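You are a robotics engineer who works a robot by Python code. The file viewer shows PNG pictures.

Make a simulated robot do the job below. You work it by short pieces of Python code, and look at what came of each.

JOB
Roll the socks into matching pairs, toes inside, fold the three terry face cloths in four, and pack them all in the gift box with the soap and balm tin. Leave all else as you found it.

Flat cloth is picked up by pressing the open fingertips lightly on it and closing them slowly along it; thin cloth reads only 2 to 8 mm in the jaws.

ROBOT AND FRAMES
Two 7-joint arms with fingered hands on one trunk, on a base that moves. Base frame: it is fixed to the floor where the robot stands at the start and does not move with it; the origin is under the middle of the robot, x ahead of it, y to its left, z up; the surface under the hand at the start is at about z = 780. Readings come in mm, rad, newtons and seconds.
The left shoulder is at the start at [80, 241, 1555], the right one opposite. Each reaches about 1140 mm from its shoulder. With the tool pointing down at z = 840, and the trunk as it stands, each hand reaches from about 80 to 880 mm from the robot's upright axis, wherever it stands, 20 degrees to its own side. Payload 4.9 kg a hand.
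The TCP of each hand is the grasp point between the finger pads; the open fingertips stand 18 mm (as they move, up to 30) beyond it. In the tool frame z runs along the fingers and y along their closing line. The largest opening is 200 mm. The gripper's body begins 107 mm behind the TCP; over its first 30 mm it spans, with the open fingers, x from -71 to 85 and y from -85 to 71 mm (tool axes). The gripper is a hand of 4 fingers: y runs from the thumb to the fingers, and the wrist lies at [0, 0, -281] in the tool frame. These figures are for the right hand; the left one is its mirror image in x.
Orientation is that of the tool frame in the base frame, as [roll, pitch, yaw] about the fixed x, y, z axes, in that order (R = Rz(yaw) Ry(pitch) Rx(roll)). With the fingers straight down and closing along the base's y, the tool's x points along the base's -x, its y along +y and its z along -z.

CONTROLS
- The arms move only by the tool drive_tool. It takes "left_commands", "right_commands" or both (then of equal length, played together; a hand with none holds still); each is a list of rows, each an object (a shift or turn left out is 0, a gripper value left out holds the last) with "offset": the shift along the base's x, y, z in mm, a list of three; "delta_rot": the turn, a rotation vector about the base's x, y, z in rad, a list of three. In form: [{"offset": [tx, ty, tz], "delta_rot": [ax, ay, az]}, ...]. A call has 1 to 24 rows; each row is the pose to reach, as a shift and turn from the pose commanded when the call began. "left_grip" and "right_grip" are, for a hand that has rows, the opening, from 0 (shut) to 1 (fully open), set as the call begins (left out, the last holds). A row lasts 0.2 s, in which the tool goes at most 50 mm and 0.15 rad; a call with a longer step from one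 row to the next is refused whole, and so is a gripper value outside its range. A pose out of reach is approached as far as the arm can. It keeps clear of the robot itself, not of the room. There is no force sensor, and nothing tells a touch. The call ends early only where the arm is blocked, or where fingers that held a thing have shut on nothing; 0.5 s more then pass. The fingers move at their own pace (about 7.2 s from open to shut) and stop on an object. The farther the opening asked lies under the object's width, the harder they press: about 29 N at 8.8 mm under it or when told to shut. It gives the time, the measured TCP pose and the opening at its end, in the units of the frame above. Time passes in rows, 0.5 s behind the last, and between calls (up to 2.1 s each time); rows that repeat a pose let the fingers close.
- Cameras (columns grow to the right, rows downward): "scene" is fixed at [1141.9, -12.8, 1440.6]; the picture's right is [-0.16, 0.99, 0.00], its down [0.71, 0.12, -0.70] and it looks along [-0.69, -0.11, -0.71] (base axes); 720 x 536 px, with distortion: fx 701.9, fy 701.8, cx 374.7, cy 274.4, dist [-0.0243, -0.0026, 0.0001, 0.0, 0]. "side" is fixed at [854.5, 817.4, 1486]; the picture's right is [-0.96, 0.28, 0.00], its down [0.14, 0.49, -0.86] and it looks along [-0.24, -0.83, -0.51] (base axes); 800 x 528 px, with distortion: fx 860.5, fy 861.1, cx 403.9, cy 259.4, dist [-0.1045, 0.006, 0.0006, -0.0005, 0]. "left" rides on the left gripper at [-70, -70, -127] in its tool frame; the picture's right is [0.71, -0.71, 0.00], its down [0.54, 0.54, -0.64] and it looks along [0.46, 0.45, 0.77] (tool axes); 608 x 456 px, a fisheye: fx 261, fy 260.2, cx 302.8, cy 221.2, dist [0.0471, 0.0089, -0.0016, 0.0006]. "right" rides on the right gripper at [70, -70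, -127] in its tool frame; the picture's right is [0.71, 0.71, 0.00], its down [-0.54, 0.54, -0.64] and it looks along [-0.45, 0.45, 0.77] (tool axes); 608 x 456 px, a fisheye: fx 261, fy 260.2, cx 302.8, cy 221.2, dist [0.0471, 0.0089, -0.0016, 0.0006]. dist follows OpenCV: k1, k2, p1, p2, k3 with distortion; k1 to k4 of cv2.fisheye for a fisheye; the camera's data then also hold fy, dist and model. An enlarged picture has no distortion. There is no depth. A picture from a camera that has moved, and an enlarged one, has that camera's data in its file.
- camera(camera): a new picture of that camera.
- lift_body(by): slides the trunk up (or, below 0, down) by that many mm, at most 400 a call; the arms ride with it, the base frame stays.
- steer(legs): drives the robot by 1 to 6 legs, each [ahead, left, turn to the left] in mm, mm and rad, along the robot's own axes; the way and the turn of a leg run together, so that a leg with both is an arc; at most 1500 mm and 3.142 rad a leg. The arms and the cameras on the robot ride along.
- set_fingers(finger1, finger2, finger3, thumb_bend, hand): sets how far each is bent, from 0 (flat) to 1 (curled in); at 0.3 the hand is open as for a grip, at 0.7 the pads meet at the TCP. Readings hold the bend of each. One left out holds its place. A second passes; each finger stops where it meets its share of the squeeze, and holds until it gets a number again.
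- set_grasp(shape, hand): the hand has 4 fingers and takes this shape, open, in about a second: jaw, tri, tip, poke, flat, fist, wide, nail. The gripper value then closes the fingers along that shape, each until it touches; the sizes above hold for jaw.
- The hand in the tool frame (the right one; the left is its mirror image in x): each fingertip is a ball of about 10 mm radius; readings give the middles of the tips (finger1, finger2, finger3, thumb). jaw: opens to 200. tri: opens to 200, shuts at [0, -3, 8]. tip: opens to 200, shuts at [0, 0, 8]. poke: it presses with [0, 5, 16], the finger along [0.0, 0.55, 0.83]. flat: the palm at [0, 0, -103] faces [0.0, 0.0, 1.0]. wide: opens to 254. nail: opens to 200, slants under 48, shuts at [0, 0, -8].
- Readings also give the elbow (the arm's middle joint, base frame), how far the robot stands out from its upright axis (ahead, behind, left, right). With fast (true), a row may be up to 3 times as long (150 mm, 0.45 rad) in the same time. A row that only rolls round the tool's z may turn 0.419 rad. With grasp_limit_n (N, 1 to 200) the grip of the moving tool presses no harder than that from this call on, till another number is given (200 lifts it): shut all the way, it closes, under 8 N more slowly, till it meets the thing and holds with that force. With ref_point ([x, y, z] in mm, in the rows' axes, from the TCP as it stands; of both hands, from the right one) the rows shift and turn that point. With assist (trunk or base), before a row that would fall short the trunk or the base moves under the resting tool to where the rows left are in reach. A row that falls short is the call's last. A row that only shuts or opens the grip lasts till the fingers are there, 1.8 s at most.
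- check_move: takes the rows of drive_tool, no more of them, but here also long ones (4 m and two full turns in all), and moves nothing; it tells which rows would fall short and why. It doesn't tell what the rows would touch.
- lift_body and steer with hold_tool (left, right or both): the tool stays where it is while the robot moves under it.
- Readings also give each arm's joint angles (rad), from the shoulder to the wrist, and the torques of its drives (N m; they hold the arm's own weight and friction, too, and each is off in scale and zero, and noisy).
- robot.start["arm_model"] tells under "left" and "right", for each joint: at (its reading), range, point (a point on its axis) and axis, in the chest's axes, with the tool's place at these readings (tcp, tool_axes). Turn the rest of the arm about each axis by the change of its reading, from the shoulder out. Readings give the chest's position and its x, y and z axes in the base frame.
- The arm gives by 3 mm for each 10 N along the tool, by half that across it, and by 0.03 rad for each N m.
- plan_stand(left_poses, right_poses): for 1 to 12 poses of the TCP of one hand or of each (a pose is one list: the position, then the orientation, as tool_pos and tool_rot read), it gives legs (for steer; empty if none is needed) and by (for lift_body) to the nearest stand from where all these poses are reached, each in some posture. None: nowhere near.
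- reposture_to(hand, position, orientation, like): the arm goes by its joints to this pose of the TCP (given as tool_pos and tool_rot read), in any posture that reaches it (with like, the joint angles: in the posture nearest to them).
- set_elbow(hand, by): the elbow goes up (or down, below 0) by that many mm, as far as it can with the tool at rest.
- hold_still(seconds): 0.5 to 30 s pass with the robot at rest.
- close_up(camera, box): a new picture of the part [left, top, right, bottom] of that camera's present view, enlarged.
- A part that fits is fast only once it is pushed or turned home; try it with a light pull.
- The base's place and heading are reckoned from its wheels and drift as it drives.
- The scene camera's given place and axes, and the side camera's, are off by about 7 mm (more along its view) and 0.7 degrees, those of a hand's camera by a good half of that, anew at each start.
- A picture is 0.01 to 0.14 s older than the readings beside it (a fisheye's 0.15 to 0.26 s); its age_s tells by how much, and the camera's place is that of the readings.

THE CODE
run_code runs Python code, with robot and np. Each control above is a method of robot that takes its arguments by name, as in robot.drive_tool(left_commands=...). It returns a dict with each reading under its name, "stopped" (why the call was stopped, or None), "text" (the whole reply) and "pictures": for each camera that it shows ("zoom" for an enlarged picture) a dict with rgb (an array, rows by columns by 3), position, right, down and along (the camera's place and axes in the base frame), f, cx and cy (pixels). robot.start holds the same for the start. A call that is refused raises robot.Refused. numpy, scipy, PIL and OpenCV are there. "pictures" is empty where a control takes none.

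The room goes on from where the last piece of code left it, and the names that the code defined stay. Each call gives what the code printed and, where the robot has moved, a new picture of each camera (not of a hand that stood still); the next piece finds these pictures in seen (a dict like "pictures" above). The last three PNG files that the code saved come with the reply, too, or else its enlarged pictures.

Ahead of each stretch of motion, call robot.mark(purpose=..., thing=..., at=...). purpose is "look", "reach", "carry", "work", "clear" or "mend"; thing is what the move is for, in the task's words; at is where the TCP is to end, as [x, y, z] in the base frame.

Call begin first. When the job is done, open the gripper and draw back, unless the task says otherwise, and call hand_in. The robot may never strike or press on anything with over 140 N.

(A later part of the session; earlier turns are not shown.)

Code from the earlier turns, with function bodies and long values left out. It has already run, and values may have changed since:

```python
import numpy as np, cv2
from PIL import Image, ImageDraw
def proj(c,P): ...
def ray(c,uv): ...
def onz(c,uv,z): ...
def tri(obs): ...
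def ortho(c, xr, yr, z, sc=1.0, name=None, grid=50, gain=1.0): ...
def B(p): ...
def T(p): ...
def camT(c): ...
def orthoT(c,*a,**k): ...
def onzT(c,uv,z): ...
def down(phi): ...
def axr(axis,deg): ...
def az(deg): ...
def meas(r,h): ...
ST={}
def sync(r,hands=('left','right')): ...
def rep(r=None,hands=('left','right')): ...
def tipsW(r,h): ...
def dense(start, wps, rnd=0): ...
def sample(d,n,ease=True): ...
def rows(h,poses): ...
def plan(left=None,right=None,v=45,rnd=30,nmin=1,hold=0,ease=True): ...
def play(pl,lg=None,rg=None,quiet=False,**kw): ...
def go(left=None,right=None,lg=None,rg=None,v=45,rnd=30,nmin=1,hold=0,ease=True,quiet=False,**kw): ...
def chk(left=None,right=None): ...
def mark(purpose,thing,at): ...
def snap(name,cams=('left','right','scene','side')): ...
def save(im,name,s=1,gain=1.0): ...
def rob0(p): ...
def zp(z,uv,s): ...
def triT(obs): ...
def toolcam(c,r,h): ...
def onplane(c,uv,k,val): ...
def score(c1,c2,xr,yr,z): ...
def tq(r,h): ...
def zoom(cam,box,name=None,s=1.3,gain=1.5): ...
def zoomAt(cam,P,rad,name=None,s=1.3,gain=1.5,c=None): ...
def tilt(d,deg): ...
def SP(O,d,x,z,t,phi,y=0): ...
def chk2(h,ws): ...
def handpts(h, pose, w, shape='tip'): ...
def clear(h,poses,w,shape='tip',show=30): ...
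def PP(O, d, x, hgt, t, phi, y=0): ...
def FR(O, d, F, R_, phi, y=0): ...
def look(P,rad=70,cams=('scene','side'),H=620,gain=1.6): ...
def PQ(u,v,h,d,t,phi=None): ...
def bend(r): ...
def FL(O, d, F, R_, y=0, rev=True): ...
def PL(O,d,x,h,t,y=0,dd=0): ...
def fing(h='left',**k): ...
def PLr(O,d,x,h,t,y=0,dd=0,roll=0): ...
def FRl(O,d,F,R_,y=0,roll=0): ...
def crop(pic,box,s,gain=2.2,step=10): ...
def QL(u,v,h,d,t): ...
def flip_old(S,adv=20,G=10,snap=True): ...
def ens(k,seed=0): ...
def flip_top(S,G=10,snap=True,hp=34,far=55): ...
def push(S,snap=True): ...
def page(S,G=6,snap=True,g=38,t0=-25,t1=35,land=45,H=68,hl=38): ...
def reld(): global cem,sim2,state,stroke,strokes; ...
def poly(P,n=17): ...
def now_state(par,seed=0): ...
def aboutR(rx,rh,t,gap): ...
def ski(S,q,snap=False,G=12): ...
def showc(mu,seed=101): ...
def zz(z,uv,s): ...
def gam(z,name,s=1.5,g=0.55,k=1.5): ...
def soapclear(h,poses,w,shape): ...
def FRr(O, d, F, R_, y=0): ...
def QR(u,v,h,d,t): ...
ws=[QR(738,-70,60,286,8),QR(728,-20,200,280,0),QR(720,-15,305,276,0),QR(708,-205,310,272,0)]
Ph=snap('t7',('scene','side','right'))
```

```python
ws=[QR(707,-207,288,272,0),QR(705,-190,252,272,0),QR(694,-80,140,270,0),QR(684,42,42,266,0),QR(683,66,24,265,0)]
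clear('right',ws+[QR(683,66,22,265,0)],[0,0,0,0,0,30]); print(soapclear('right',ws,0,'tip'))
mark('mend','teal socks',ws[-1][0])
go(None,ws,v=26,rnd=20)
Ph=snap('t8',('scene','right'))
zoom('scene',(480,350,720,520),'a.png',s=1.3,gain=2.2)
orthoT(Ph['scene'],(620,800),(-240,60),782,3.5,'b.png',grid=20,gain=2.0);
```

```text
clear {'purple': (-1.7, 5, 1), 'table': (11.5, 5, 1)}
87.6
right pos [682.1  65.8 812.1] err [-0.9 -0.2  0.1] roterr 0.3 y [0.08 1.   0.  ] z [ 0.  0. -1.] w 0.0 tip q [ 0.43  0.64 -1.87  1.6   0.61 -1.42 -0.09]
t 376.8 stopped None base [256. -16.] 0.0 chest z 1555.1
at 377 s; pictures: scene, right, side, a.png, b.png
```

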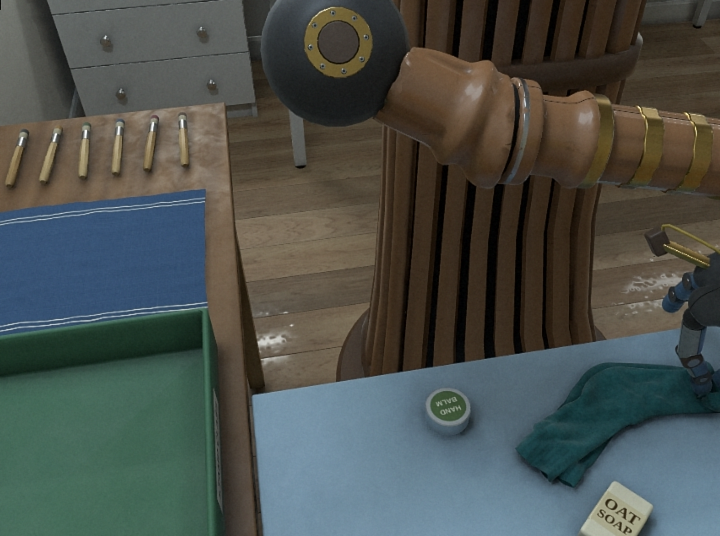

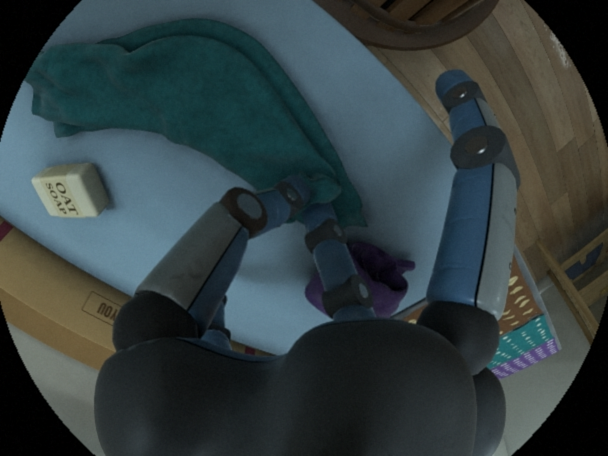

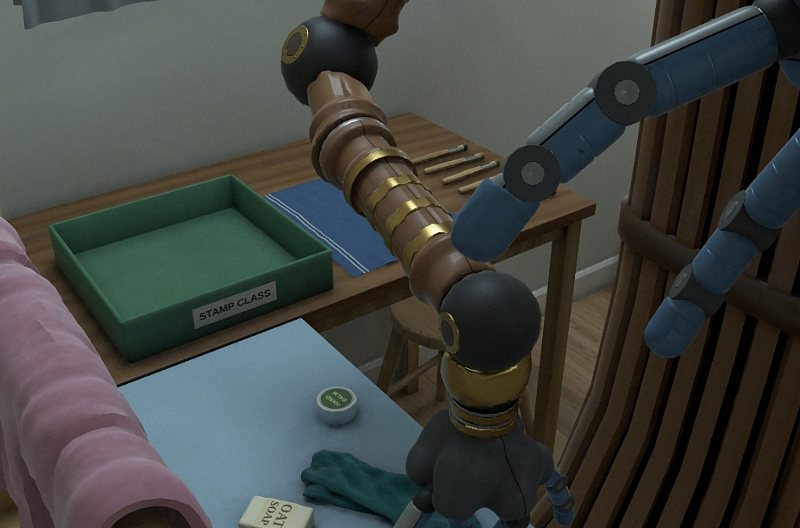

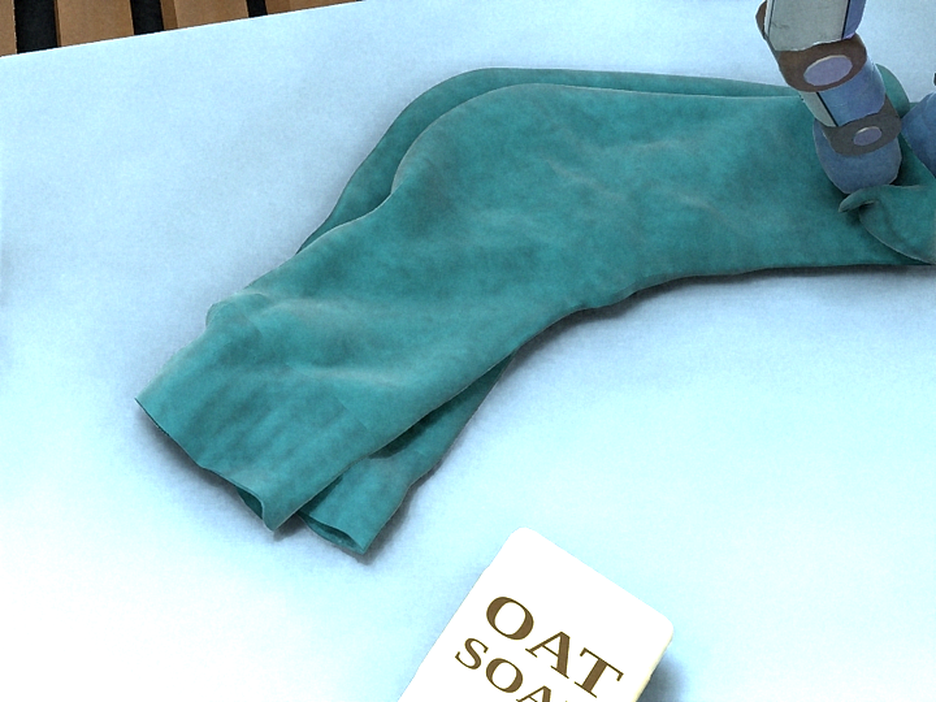

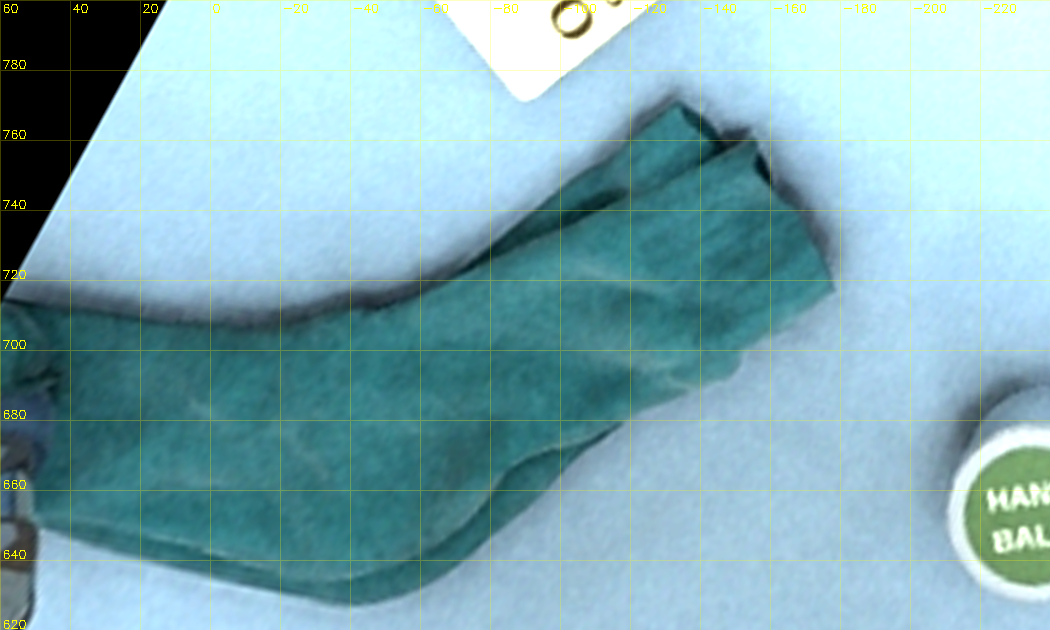

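```python
a=QR(682,64,23,266,0); top=QR(682,62,100,276,0)
mark('clear','teal socks',top[0])
play({'right':[a]*3},rg=24/200,quiet=True)
go(None,[QR(682,66,55,268,0),top],rg=62/200,v=20,rnd=10)
Ph=snap('t9',('scene','right'))
orthoT(Ph['right'],(610,790),(-120,200),788,3.6,'b.png',grid=20,gain=2.0)
zoomAt('right',(685,80,790),75,'a.png',s=1.3,gain=2.3);
```

```text
right pos [681.2  61.7 888.2] err [-0.8 -0.3  0.2] roterr 0.2 y [-0.11  0.99  0.  ] z [-0.  0. -1.] w 62.6 tip q [ 0.45  0.73 -1.86  1.78  0.7  -1.54 -0.2 ]
t 379.3 stopped None base [257. -16.] 0.0 chest z 1555.1
at 379 s; pictures: scene, right, side, b.png, a.png
```

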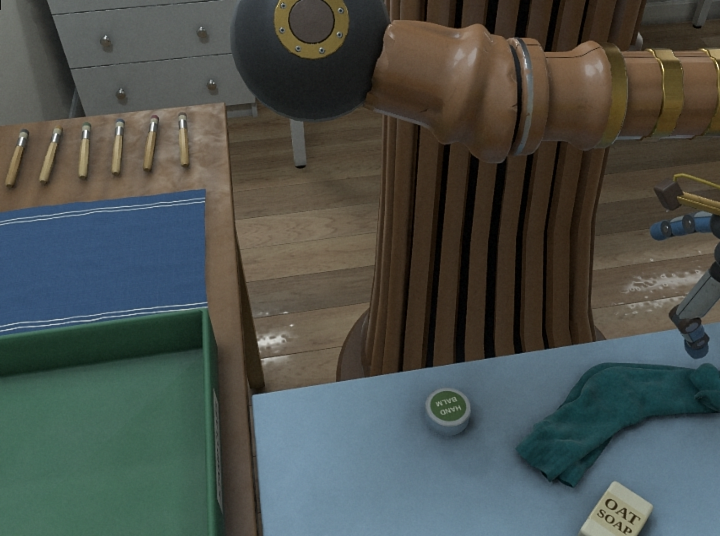

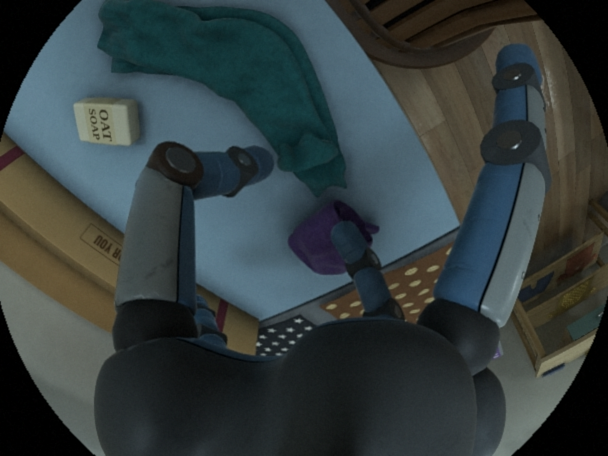

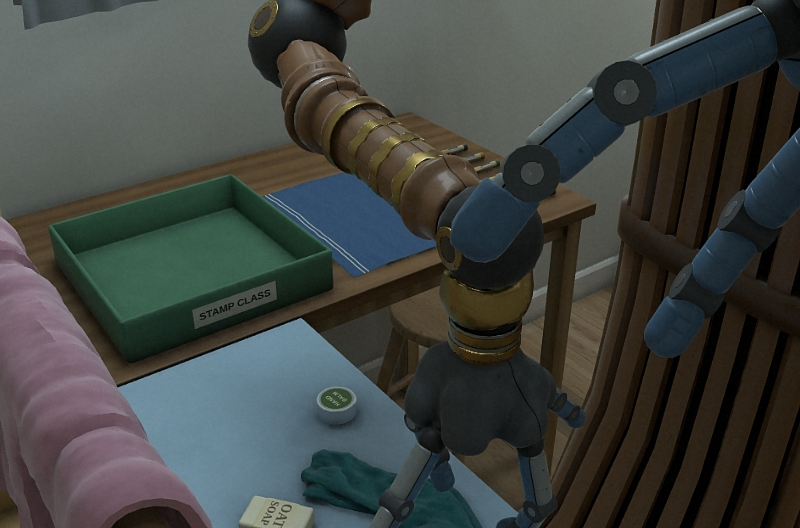

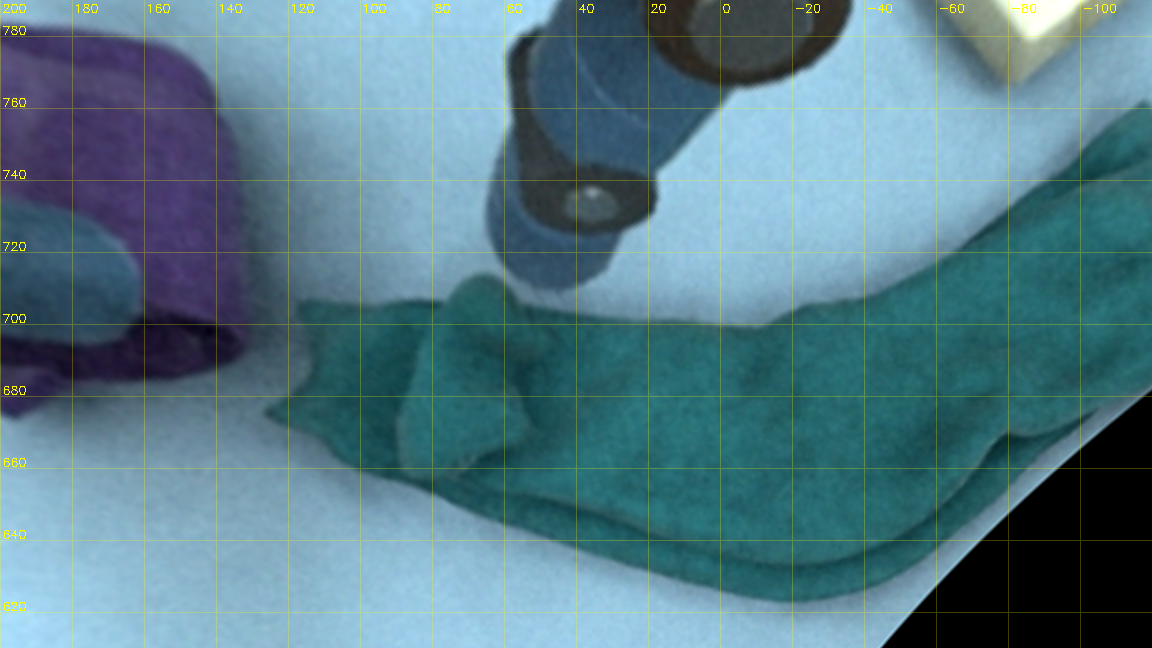

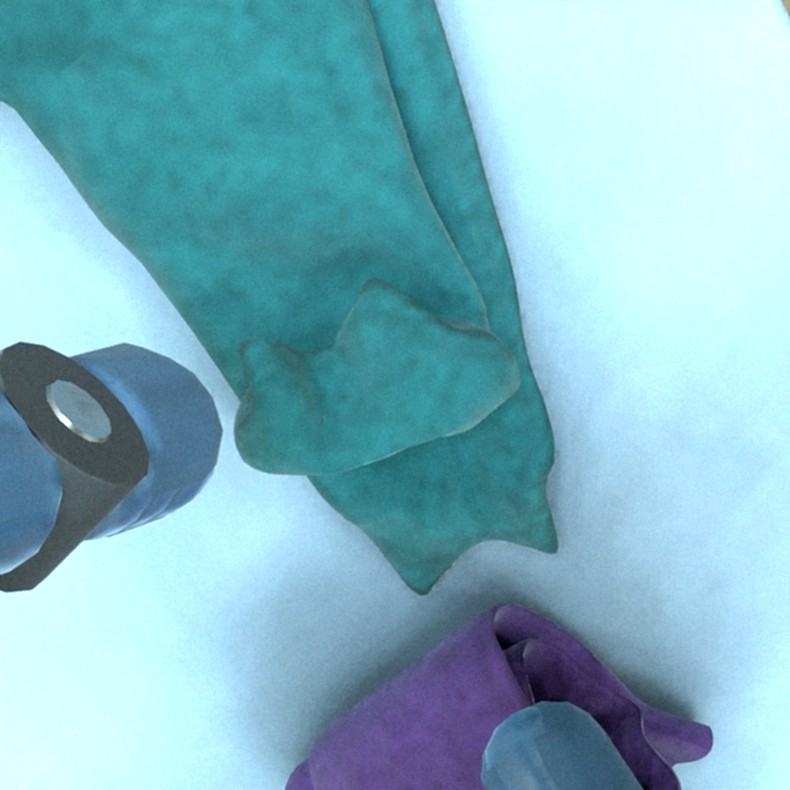

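```python
Ot=np.array([675,114.]); dt_=277
p0,w0=FRr(Ot,dt_,(63,21),(-22,10.3))
pm,_=FRr((679,114),274,(63,20),(14,10.2)); p1,_=FRr((683,114),270,(62,20.5),(41,12.5))
upR=(p0[0]+[0,0,45],p0[1]); print(w0)
C,Rr,K=handpts('right',p0,w0); print(C[K==1][[11,17]].round(0))
mark('reach','teal socks',p0[0])
go(None,[upR,p0],rg=w0/200,v=28,rnd=12,quiet=True)
print(tipsW(ST['r'],'right'))
zoomAt('right',(682,95,790),65,'a.png',s=1.1,gain=2.4)
mark('work','teal socks',p1[0])
go(None,[pm,p1],rg=0,nmin=11,hold=2,rnd=0,ease=False,grasp_limit_n=10)
print(tipsW(ST['r'],'right'))
zoomAt('right',(682,65,795),60,'b.png',s=1.3,gain=2.4);
```

```text
65.67082350485491
[[670. 154. 810.]
 [672. 136. 790.]]
[[531.1  79.3 817.6]
 [670.7 135.  790.8]
 [818.7 113.9 814. ]
 [681.9  53.3 801.5]]
right pos [682.1  65.7 804.9] err [-0.9  0.4  0.9] roterr 0.1 y [ 0.    0.94 -0.35] z [-0.   -0.35 -0.94] w 0.0 tip q [ 0.02  0.7  -1.7   1.33  0.7  -1.66 -0.08]
t 383.8 stopped None base [256. -16.] 0.0 chest z 1555.5
[[543.5  68.7 812.6]
 [682.   75.4 790.7]
 [816.4  67.1 808.4]
 [682.5  53.3 798. ]]
at 384 s; pictures: scene, right, side, a.png, b.png
```

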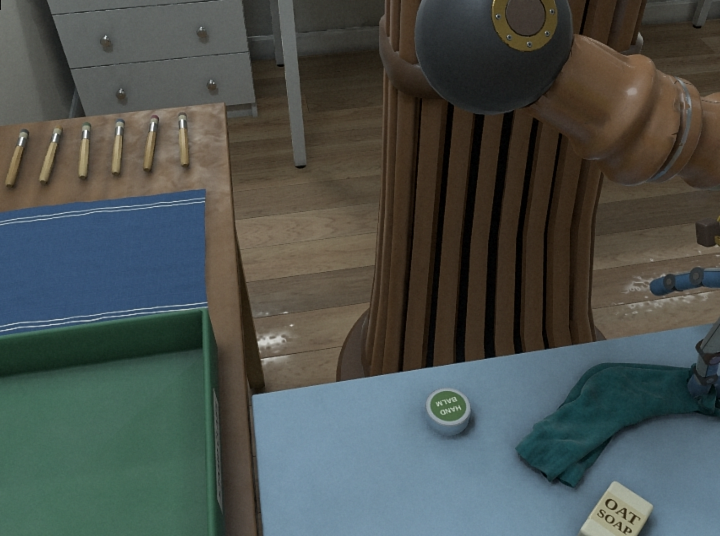

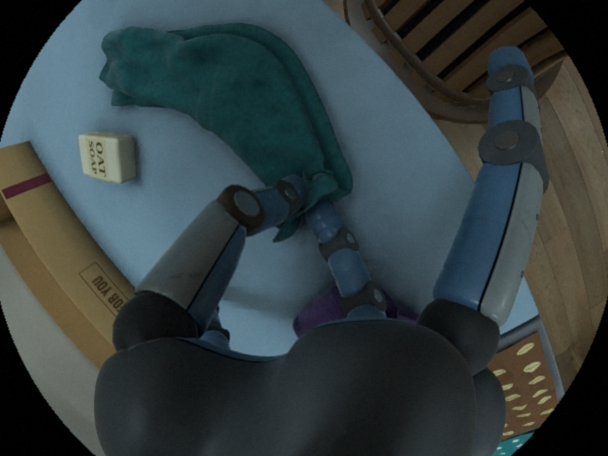

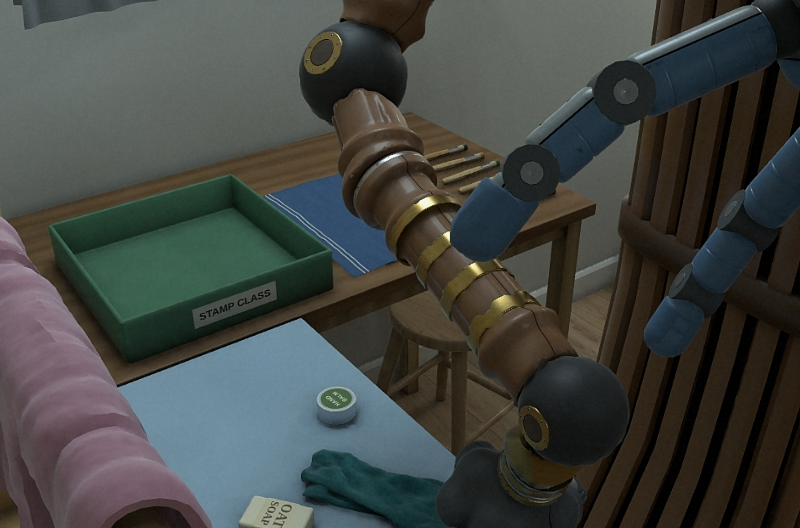

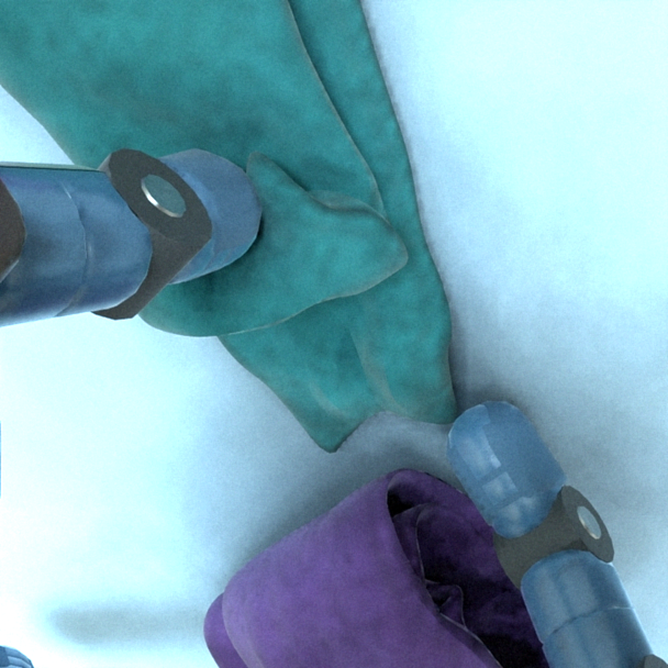

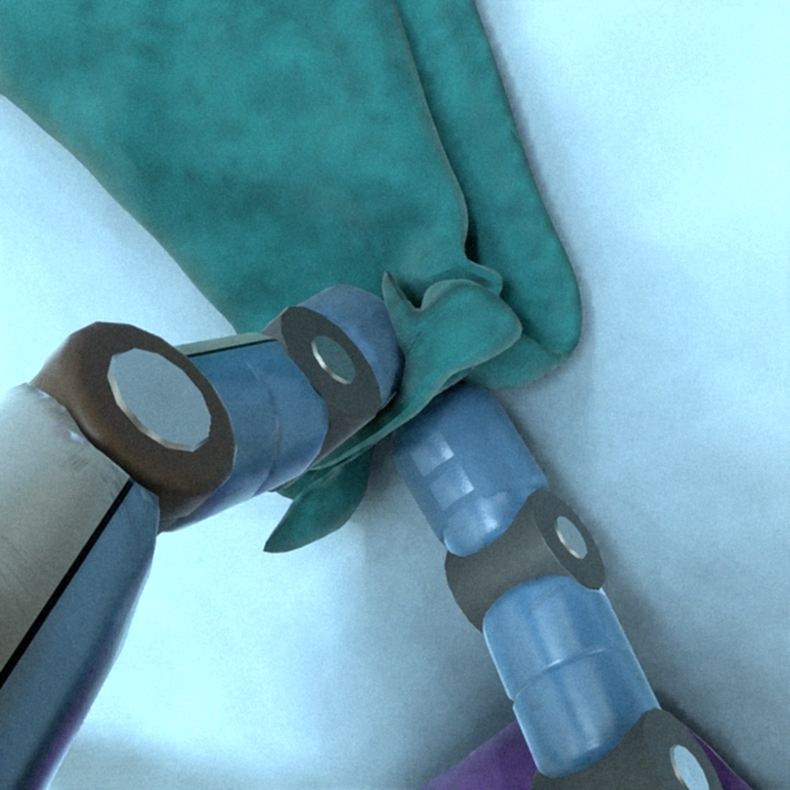

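```python
import inspect
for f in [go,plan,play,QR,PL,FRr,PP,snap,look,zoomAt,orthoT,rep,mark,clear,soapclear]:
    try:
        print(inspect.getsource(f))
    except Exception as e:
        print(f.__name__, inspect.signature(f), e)
rep()
```

```text
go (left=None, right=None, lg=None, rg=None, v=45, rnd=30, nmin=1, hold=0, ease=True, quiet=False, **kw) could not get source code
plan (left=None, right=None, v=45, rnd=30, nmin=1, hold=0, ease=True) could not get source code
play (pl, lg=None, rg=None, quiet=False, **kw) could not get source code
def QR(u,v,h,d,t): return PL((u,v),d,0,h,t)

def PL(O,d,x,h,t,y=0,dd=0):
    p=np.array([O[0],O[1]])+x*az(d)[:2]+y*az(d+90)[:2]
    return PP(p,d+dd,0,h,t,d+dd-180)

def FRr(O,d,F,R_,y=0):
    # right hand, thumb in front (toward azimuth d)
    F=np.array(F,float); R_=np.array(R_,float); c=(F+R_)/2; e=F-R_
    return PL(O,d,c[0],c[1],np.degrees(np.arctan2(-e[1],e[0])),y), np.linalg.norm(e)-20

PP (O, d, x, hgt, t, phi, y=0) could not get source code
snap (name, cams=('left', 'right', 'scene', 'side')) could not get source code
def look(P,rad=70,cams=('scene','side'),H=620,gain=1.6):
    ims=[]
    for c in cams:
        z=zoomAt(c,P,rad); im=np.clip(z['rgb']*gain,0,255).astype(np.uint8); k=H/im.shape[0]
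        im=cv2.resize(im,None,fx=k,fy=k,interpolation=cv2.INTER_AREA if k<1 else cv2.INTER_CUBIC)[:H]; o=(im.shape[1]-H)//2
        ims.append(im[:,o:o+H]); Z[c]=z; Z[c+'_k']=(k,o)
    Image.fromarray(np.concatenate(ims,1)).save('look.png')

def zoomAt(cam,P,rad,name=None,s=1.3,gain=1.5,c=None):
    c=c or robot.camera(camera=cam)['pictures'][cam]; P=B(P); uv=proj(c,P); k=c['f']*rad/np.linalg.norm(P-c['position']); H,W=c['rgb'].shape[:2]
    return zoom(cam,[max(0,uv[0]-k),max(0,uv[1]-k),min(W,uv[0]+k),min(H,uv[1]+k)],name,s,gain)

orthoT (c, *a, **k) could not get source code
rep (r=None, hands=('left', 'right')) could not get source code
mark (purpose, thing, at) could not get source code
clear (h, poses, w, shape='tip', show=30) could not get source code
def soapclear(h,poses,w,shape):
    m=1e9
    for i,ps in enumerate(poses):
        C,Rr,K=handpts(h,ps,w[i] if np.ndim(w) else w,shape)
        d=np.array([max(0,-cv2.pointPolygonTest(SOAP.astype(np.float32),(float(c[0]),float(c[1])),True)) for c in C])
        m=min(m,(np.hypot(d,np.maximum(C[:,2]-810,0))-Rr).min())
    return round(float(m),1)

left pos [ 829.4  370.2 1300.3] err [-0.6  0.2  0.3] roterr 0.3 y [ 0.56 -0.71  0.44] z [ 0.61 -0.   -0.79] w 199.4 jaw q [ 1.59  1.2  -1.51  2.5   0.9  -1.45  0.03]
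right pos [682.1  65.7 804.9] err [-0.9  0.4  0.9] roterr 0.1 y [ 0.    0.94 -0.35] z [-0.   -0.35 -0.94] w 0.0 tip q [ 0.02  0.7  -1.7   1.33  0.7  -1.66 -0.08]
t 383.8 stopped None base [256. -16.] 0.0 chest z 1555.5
at 384 s; pictures: none, as the robot has not moved
```

```python
p=snap('a',cams=('right',))
print(type(p), p.keys() if hasattr(p,'keys') else None)
look((680,40,790),130)
print(tipsW(ST['r'],'right'))
```

```text
<class 'dict'> dict_keys(['right'])
[[543.5  68.7 812.6]
 [682.   75.4 790.7]
 [816.4  67.1 808.4]
 [682.5  53.3 798. ]]
at 386 s; pictures: look.png
```

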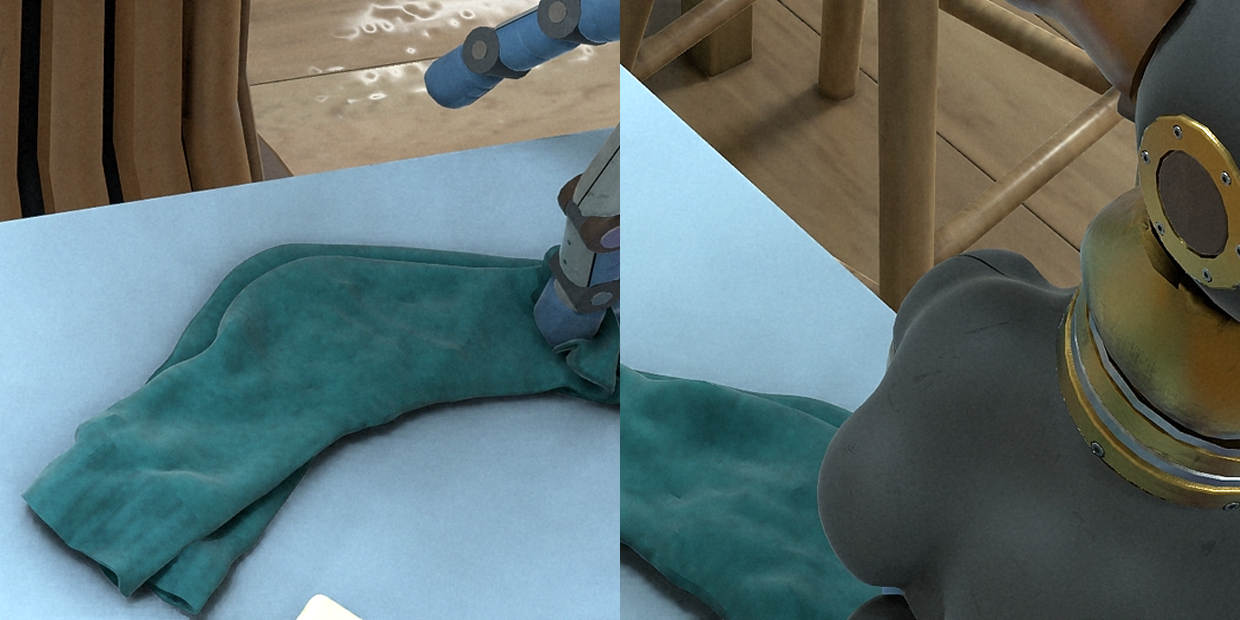

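```python
z=zoomAt('right',(682,64,795),75,'rz.png',1.3,1.8)
Image.fromarray(np.clip(p['right']['rgb']*1.3,0,255).astype(np.uint8)).save('r.png')
```

```text
at 388 s; pictures: rz.png, r.png
```

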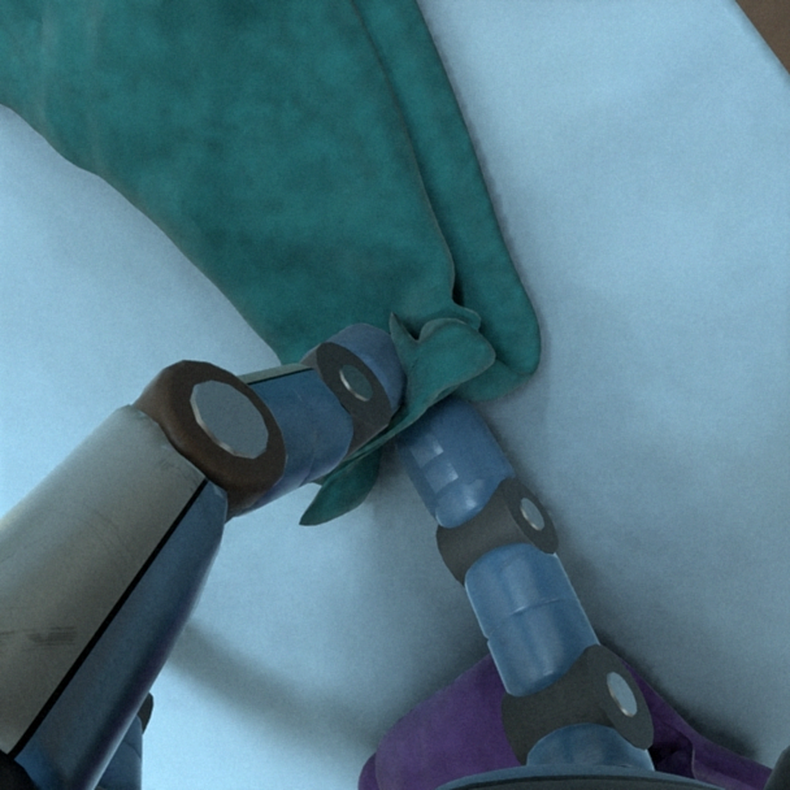

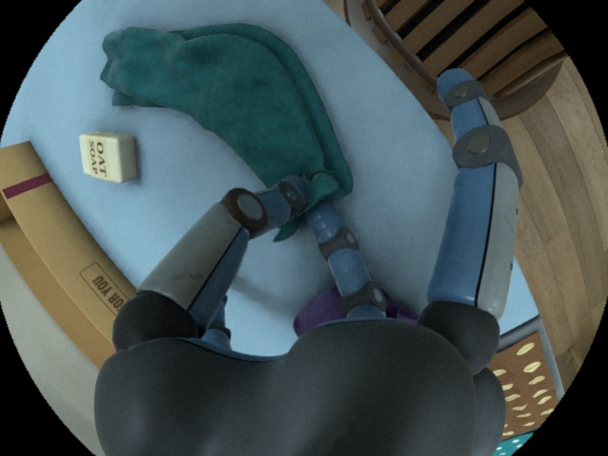

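```python
mark('work','teal socks: fold the toes over',(680,45,836))
r=go(None,[QR(682,61,25,270,-11),QR(681,56,38,269,3),QR(680,42,48,268,16)],v=25,nmin=5)
p=snap('a',cams=('right',))
z=zoomAt('right',(680,50,805),80,'rz.png',1.3,1.8)
look((680,30,800),110)
```

```text
right pos [679.6  39.4 835.9] err [-0.4 -0.4  0.2] roterr 0.1 y [0.03 0.96 0.28] z [ 0.01  0.28 -0.96] w 0.0 tip q [ 0.79  0.69 -2.08  1.79  0.66 -1.16 -0.23]
t 390.3 stopped None base [256. -16.] 0.0 chest z 1554.5
at 391 s; pictures: scene, right, side, rz.png, look.png
```

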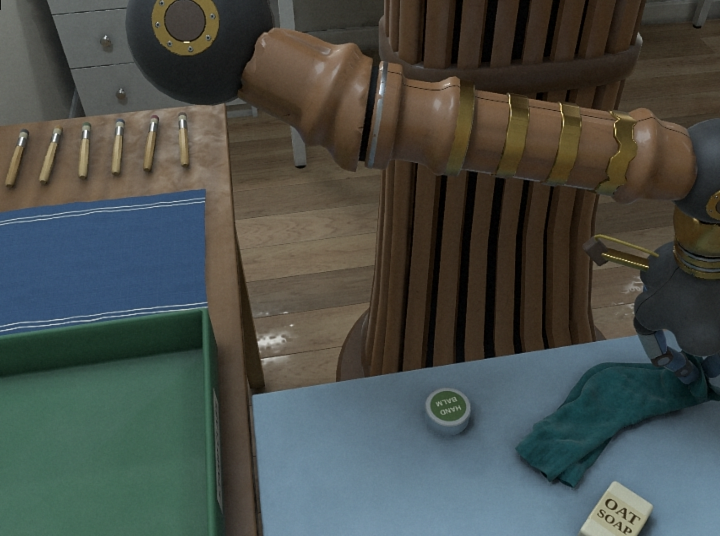

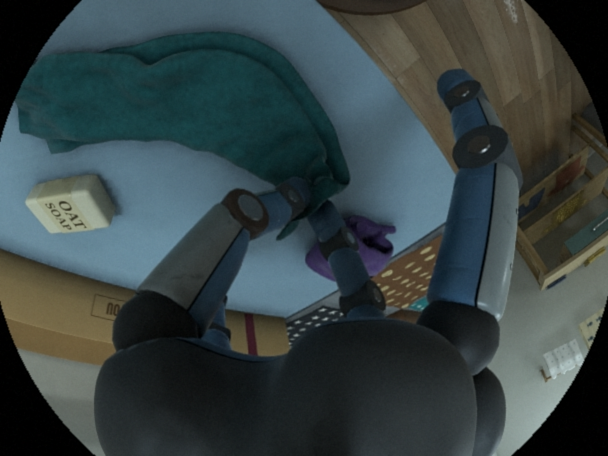

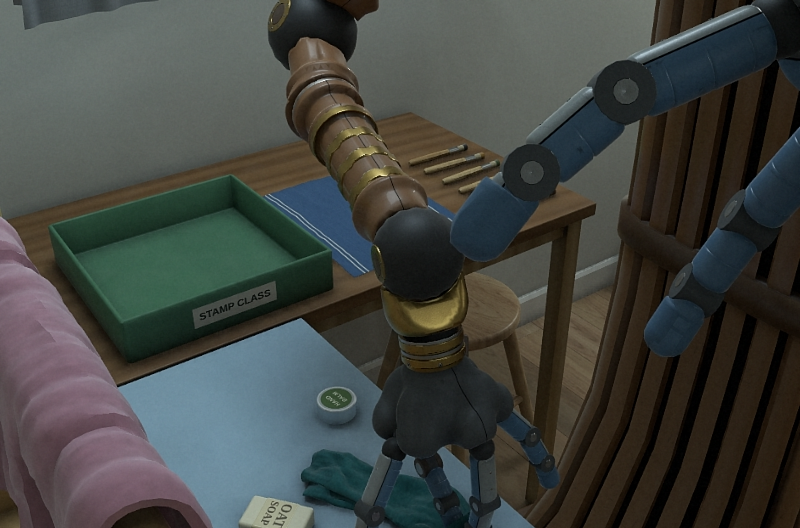

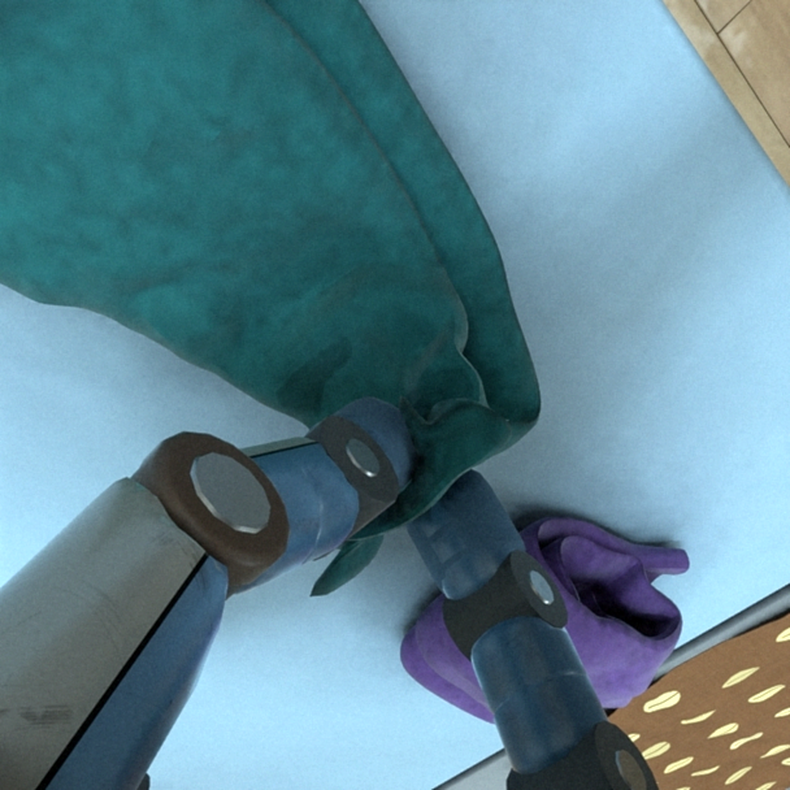

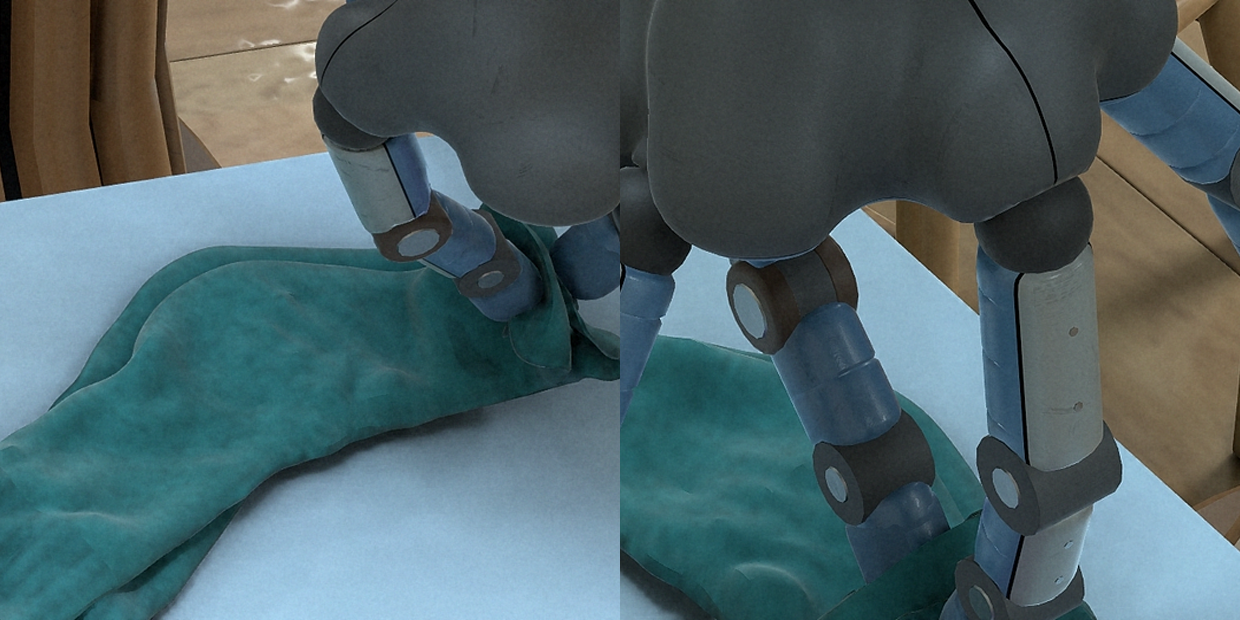

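```python
w=[QR(678,26,53,267,29),QR(676,8,46,266,41),QR(674,-7,33,265,48)]
print(clear('right',w,0,'tip'), soapclear('right',w,0,'tip'))
mark('work','teal socks: lay the toes on the foot',(674,-12,818))
r=go(None,w,v=25,nmin=5)
p=snap('a',cams=('right',))
z=zoomAt('right',(678,10,800),80,'rz.png',1.3,1.8)
look((680,10,800),110)
```

```text
clear {'table': (11.7, 2, 3)}
None 17.0
right pos [673.1 -13.5 818.4] err [-0.4 -0.6  0. ] roterr 0.3 y [0.06 0.67 0.74] z [ 0.06  0.74 -0.67] w 0.0 tip q [ 1.05  0.9  -2.44  1.69  1.38 -0.26 -0.89]
t 393.0 stopped None base [256. -16.] 0.0 chest z 1554.5
at 393 s; pictures: scene, right, side, rz.png, look.png
```

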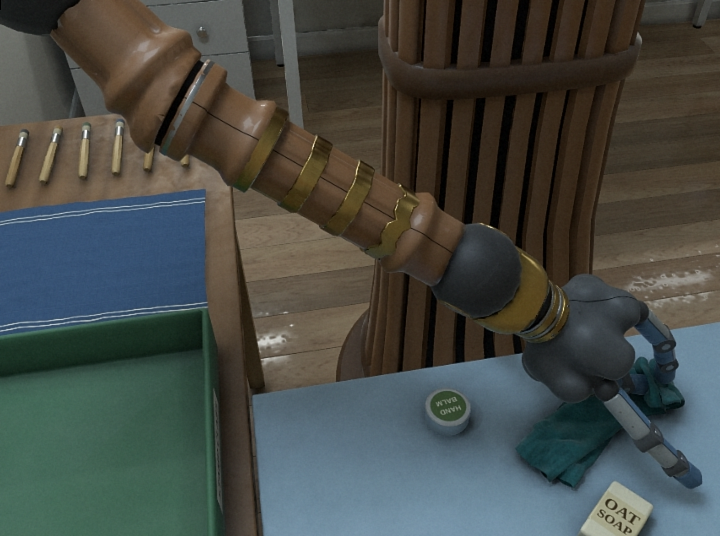

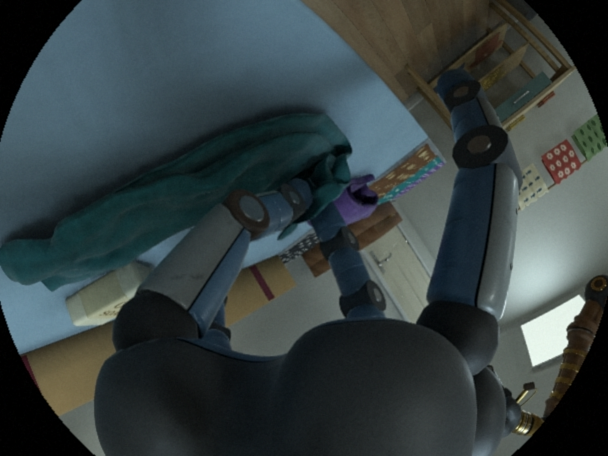

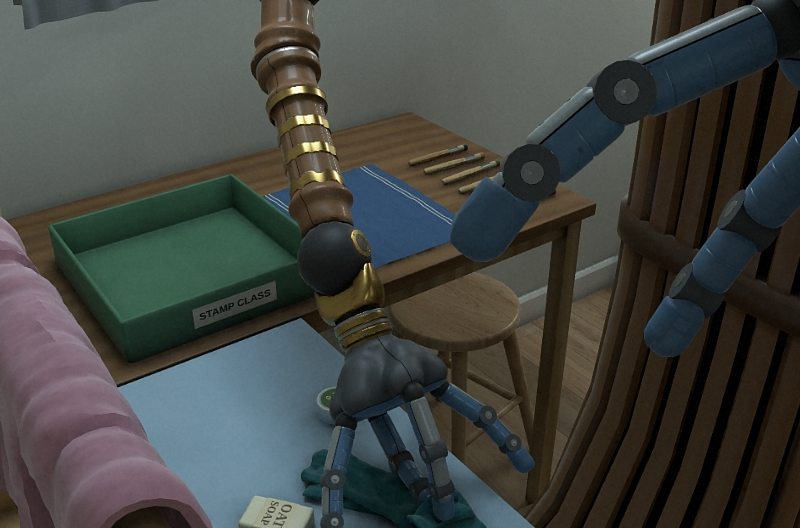

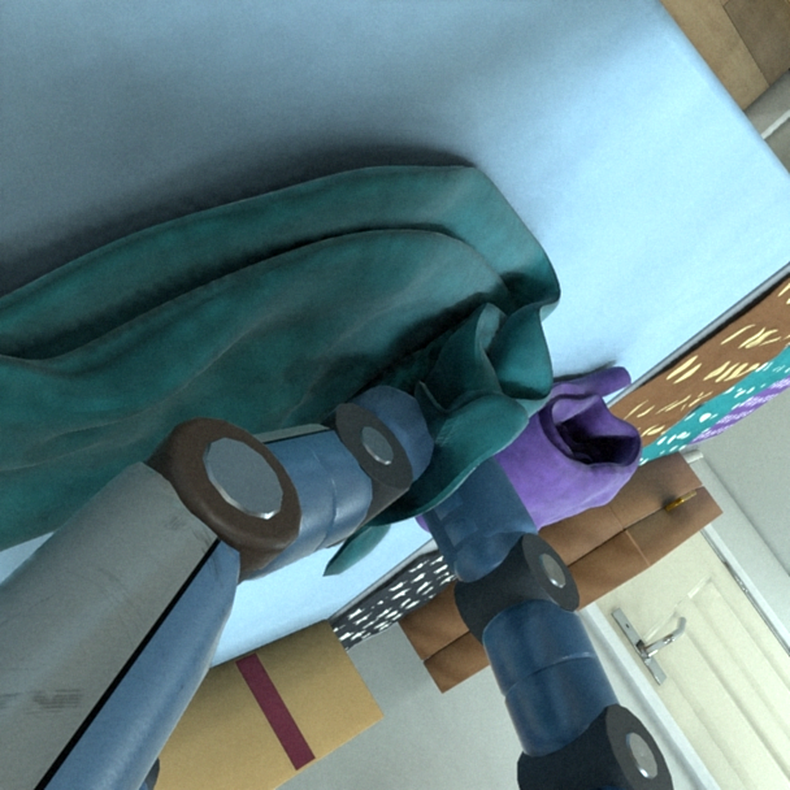

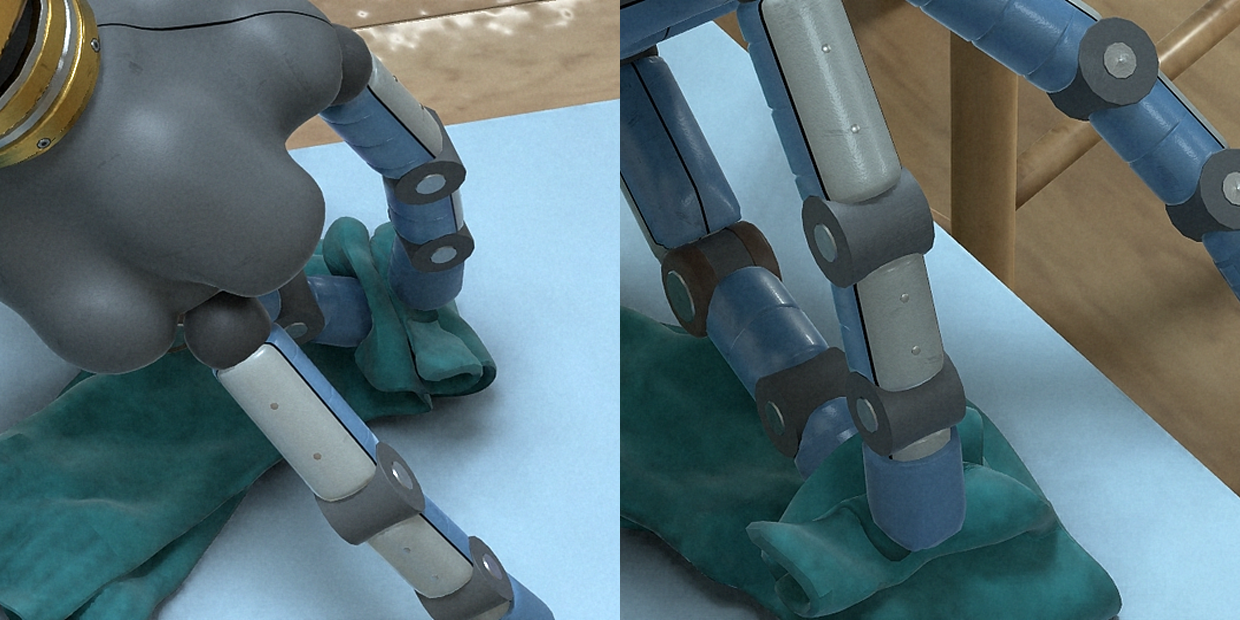

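```python
p=snap('a',cams=('right','scene'))
orthoT(p['scene'],(590,830),(-220,60),790,3,'o1.png',20,1.6)
orthoT(p['right'],(590,830),(-220,60),785,3,'o2.png',20,1.6)
print(tipsW(ST['r'],'right'))
z=zoomAt('scene',(685,0,800),60,'sz.png',1.3,1.8)
```

```text
[[557.6   1.5 814.7]
 [674.6   6.  822.4]
 [790.  -20.  814.4]
 [672.6 -10.5 808.2]]
at 396 s; pictures: o1.png, o2.png, sz.png
```

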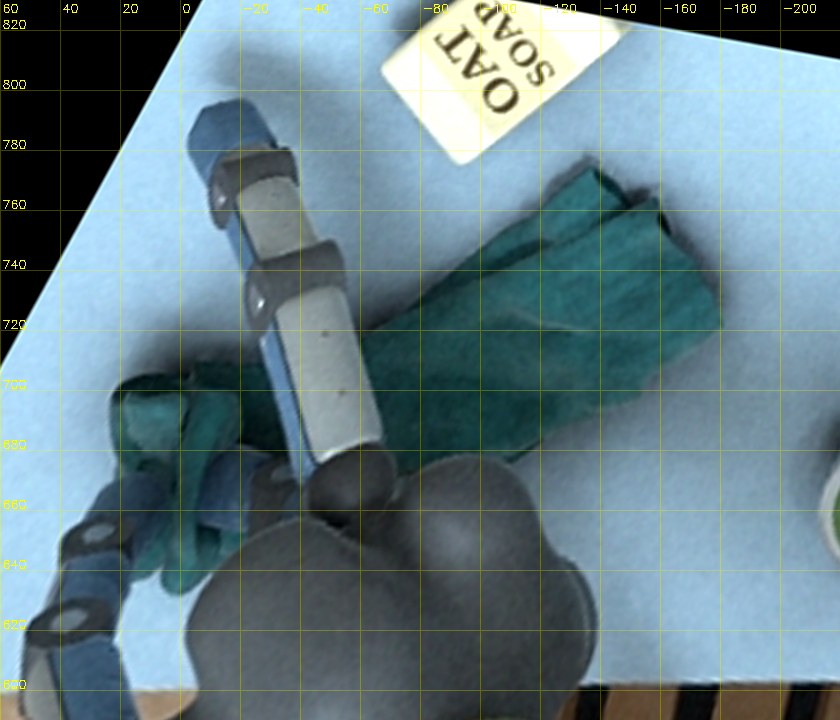

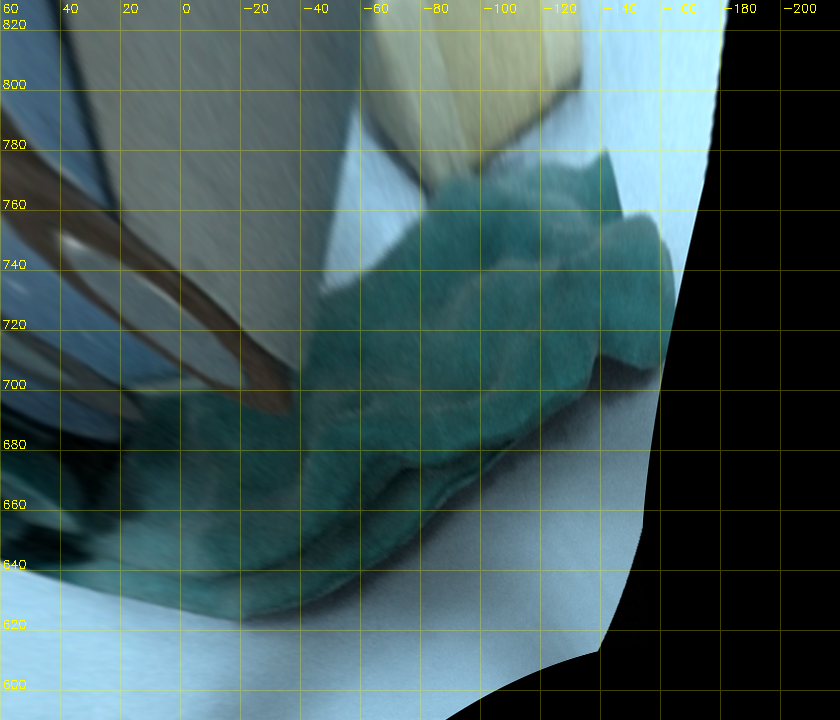

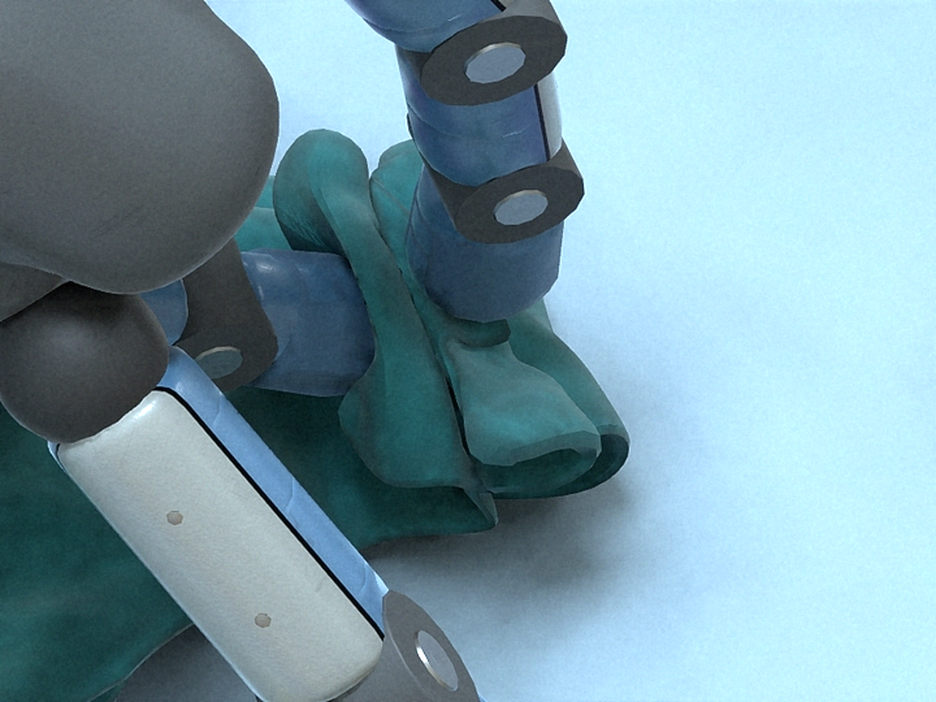

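```python
O=(674,-7); d=265
seq=[((12,27),(-13,41)),((26,26),(-12,39)),((40,26),(-11,38))]
ws=[FRr(O,d,F,R_) for F,R_ in seq]
for w_,o in ws: print(w_[0].round(1),round(o,1))
print(soapclear('right',[w[0] for w in ws],[w[1] for w in ws],'tip'))
mark('clear','teal socks: let go of the toes',ws[-1][0][0])
r=go(None,[w[0] for w in ws],rg=33/200,v=12,nmin=6,ease=False)
up=[FRr(O,d,(40,40),(-15,50))[0],FRr(O,d,(28,66),(-32,62))[0]]
r=go(None,up,rg=42/200,v=20,nmin=3)
p=snap('a',cams=('right','scene'))
z=zoomAt('right',(678,5,795),80,'rz.png',1.3,1.8)
look((680,5,795),80)
orthoT(p['right'],(590,790),(-100,100),795,4,'o2.png',20,1.6)
```

```text
[673.7 -10.4 821. ] 8.7
[673.2 -16.6 820.1] 20.2
[672.6 -23.3 819.8] 32.4
20.5
right pos [672.3 -23.  820.5] err [-0.3  0.3  0.7] roterr 0.4 y [0.09 0.97 0.23] z [ 0.02  0.23 -0.97] w 35.0 tip q [ 0.93  0.74 -2.2   1.83  0.63 -1.14 -0.2 ]
t 399.9 stopped None base [257. -16.] 0.0 chest z 1554.5
right pos [673.6  -5.  852.2] err [-0.6 -0.5  0.2] roterr 0.3 y [ 0.09  0.99 -0.07] z [-0.01 -0.07 -1.  ] w 42.7 tip q [ 0.62  0.7  -1.98  1.79  0.63 -1.55 -0.07]
t 401.5 stopped None base [257. -16.] 0.0 chest z 1554.5
at 401 s; pictures: scene, right, side, rz.png, look.png, o2.png
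```

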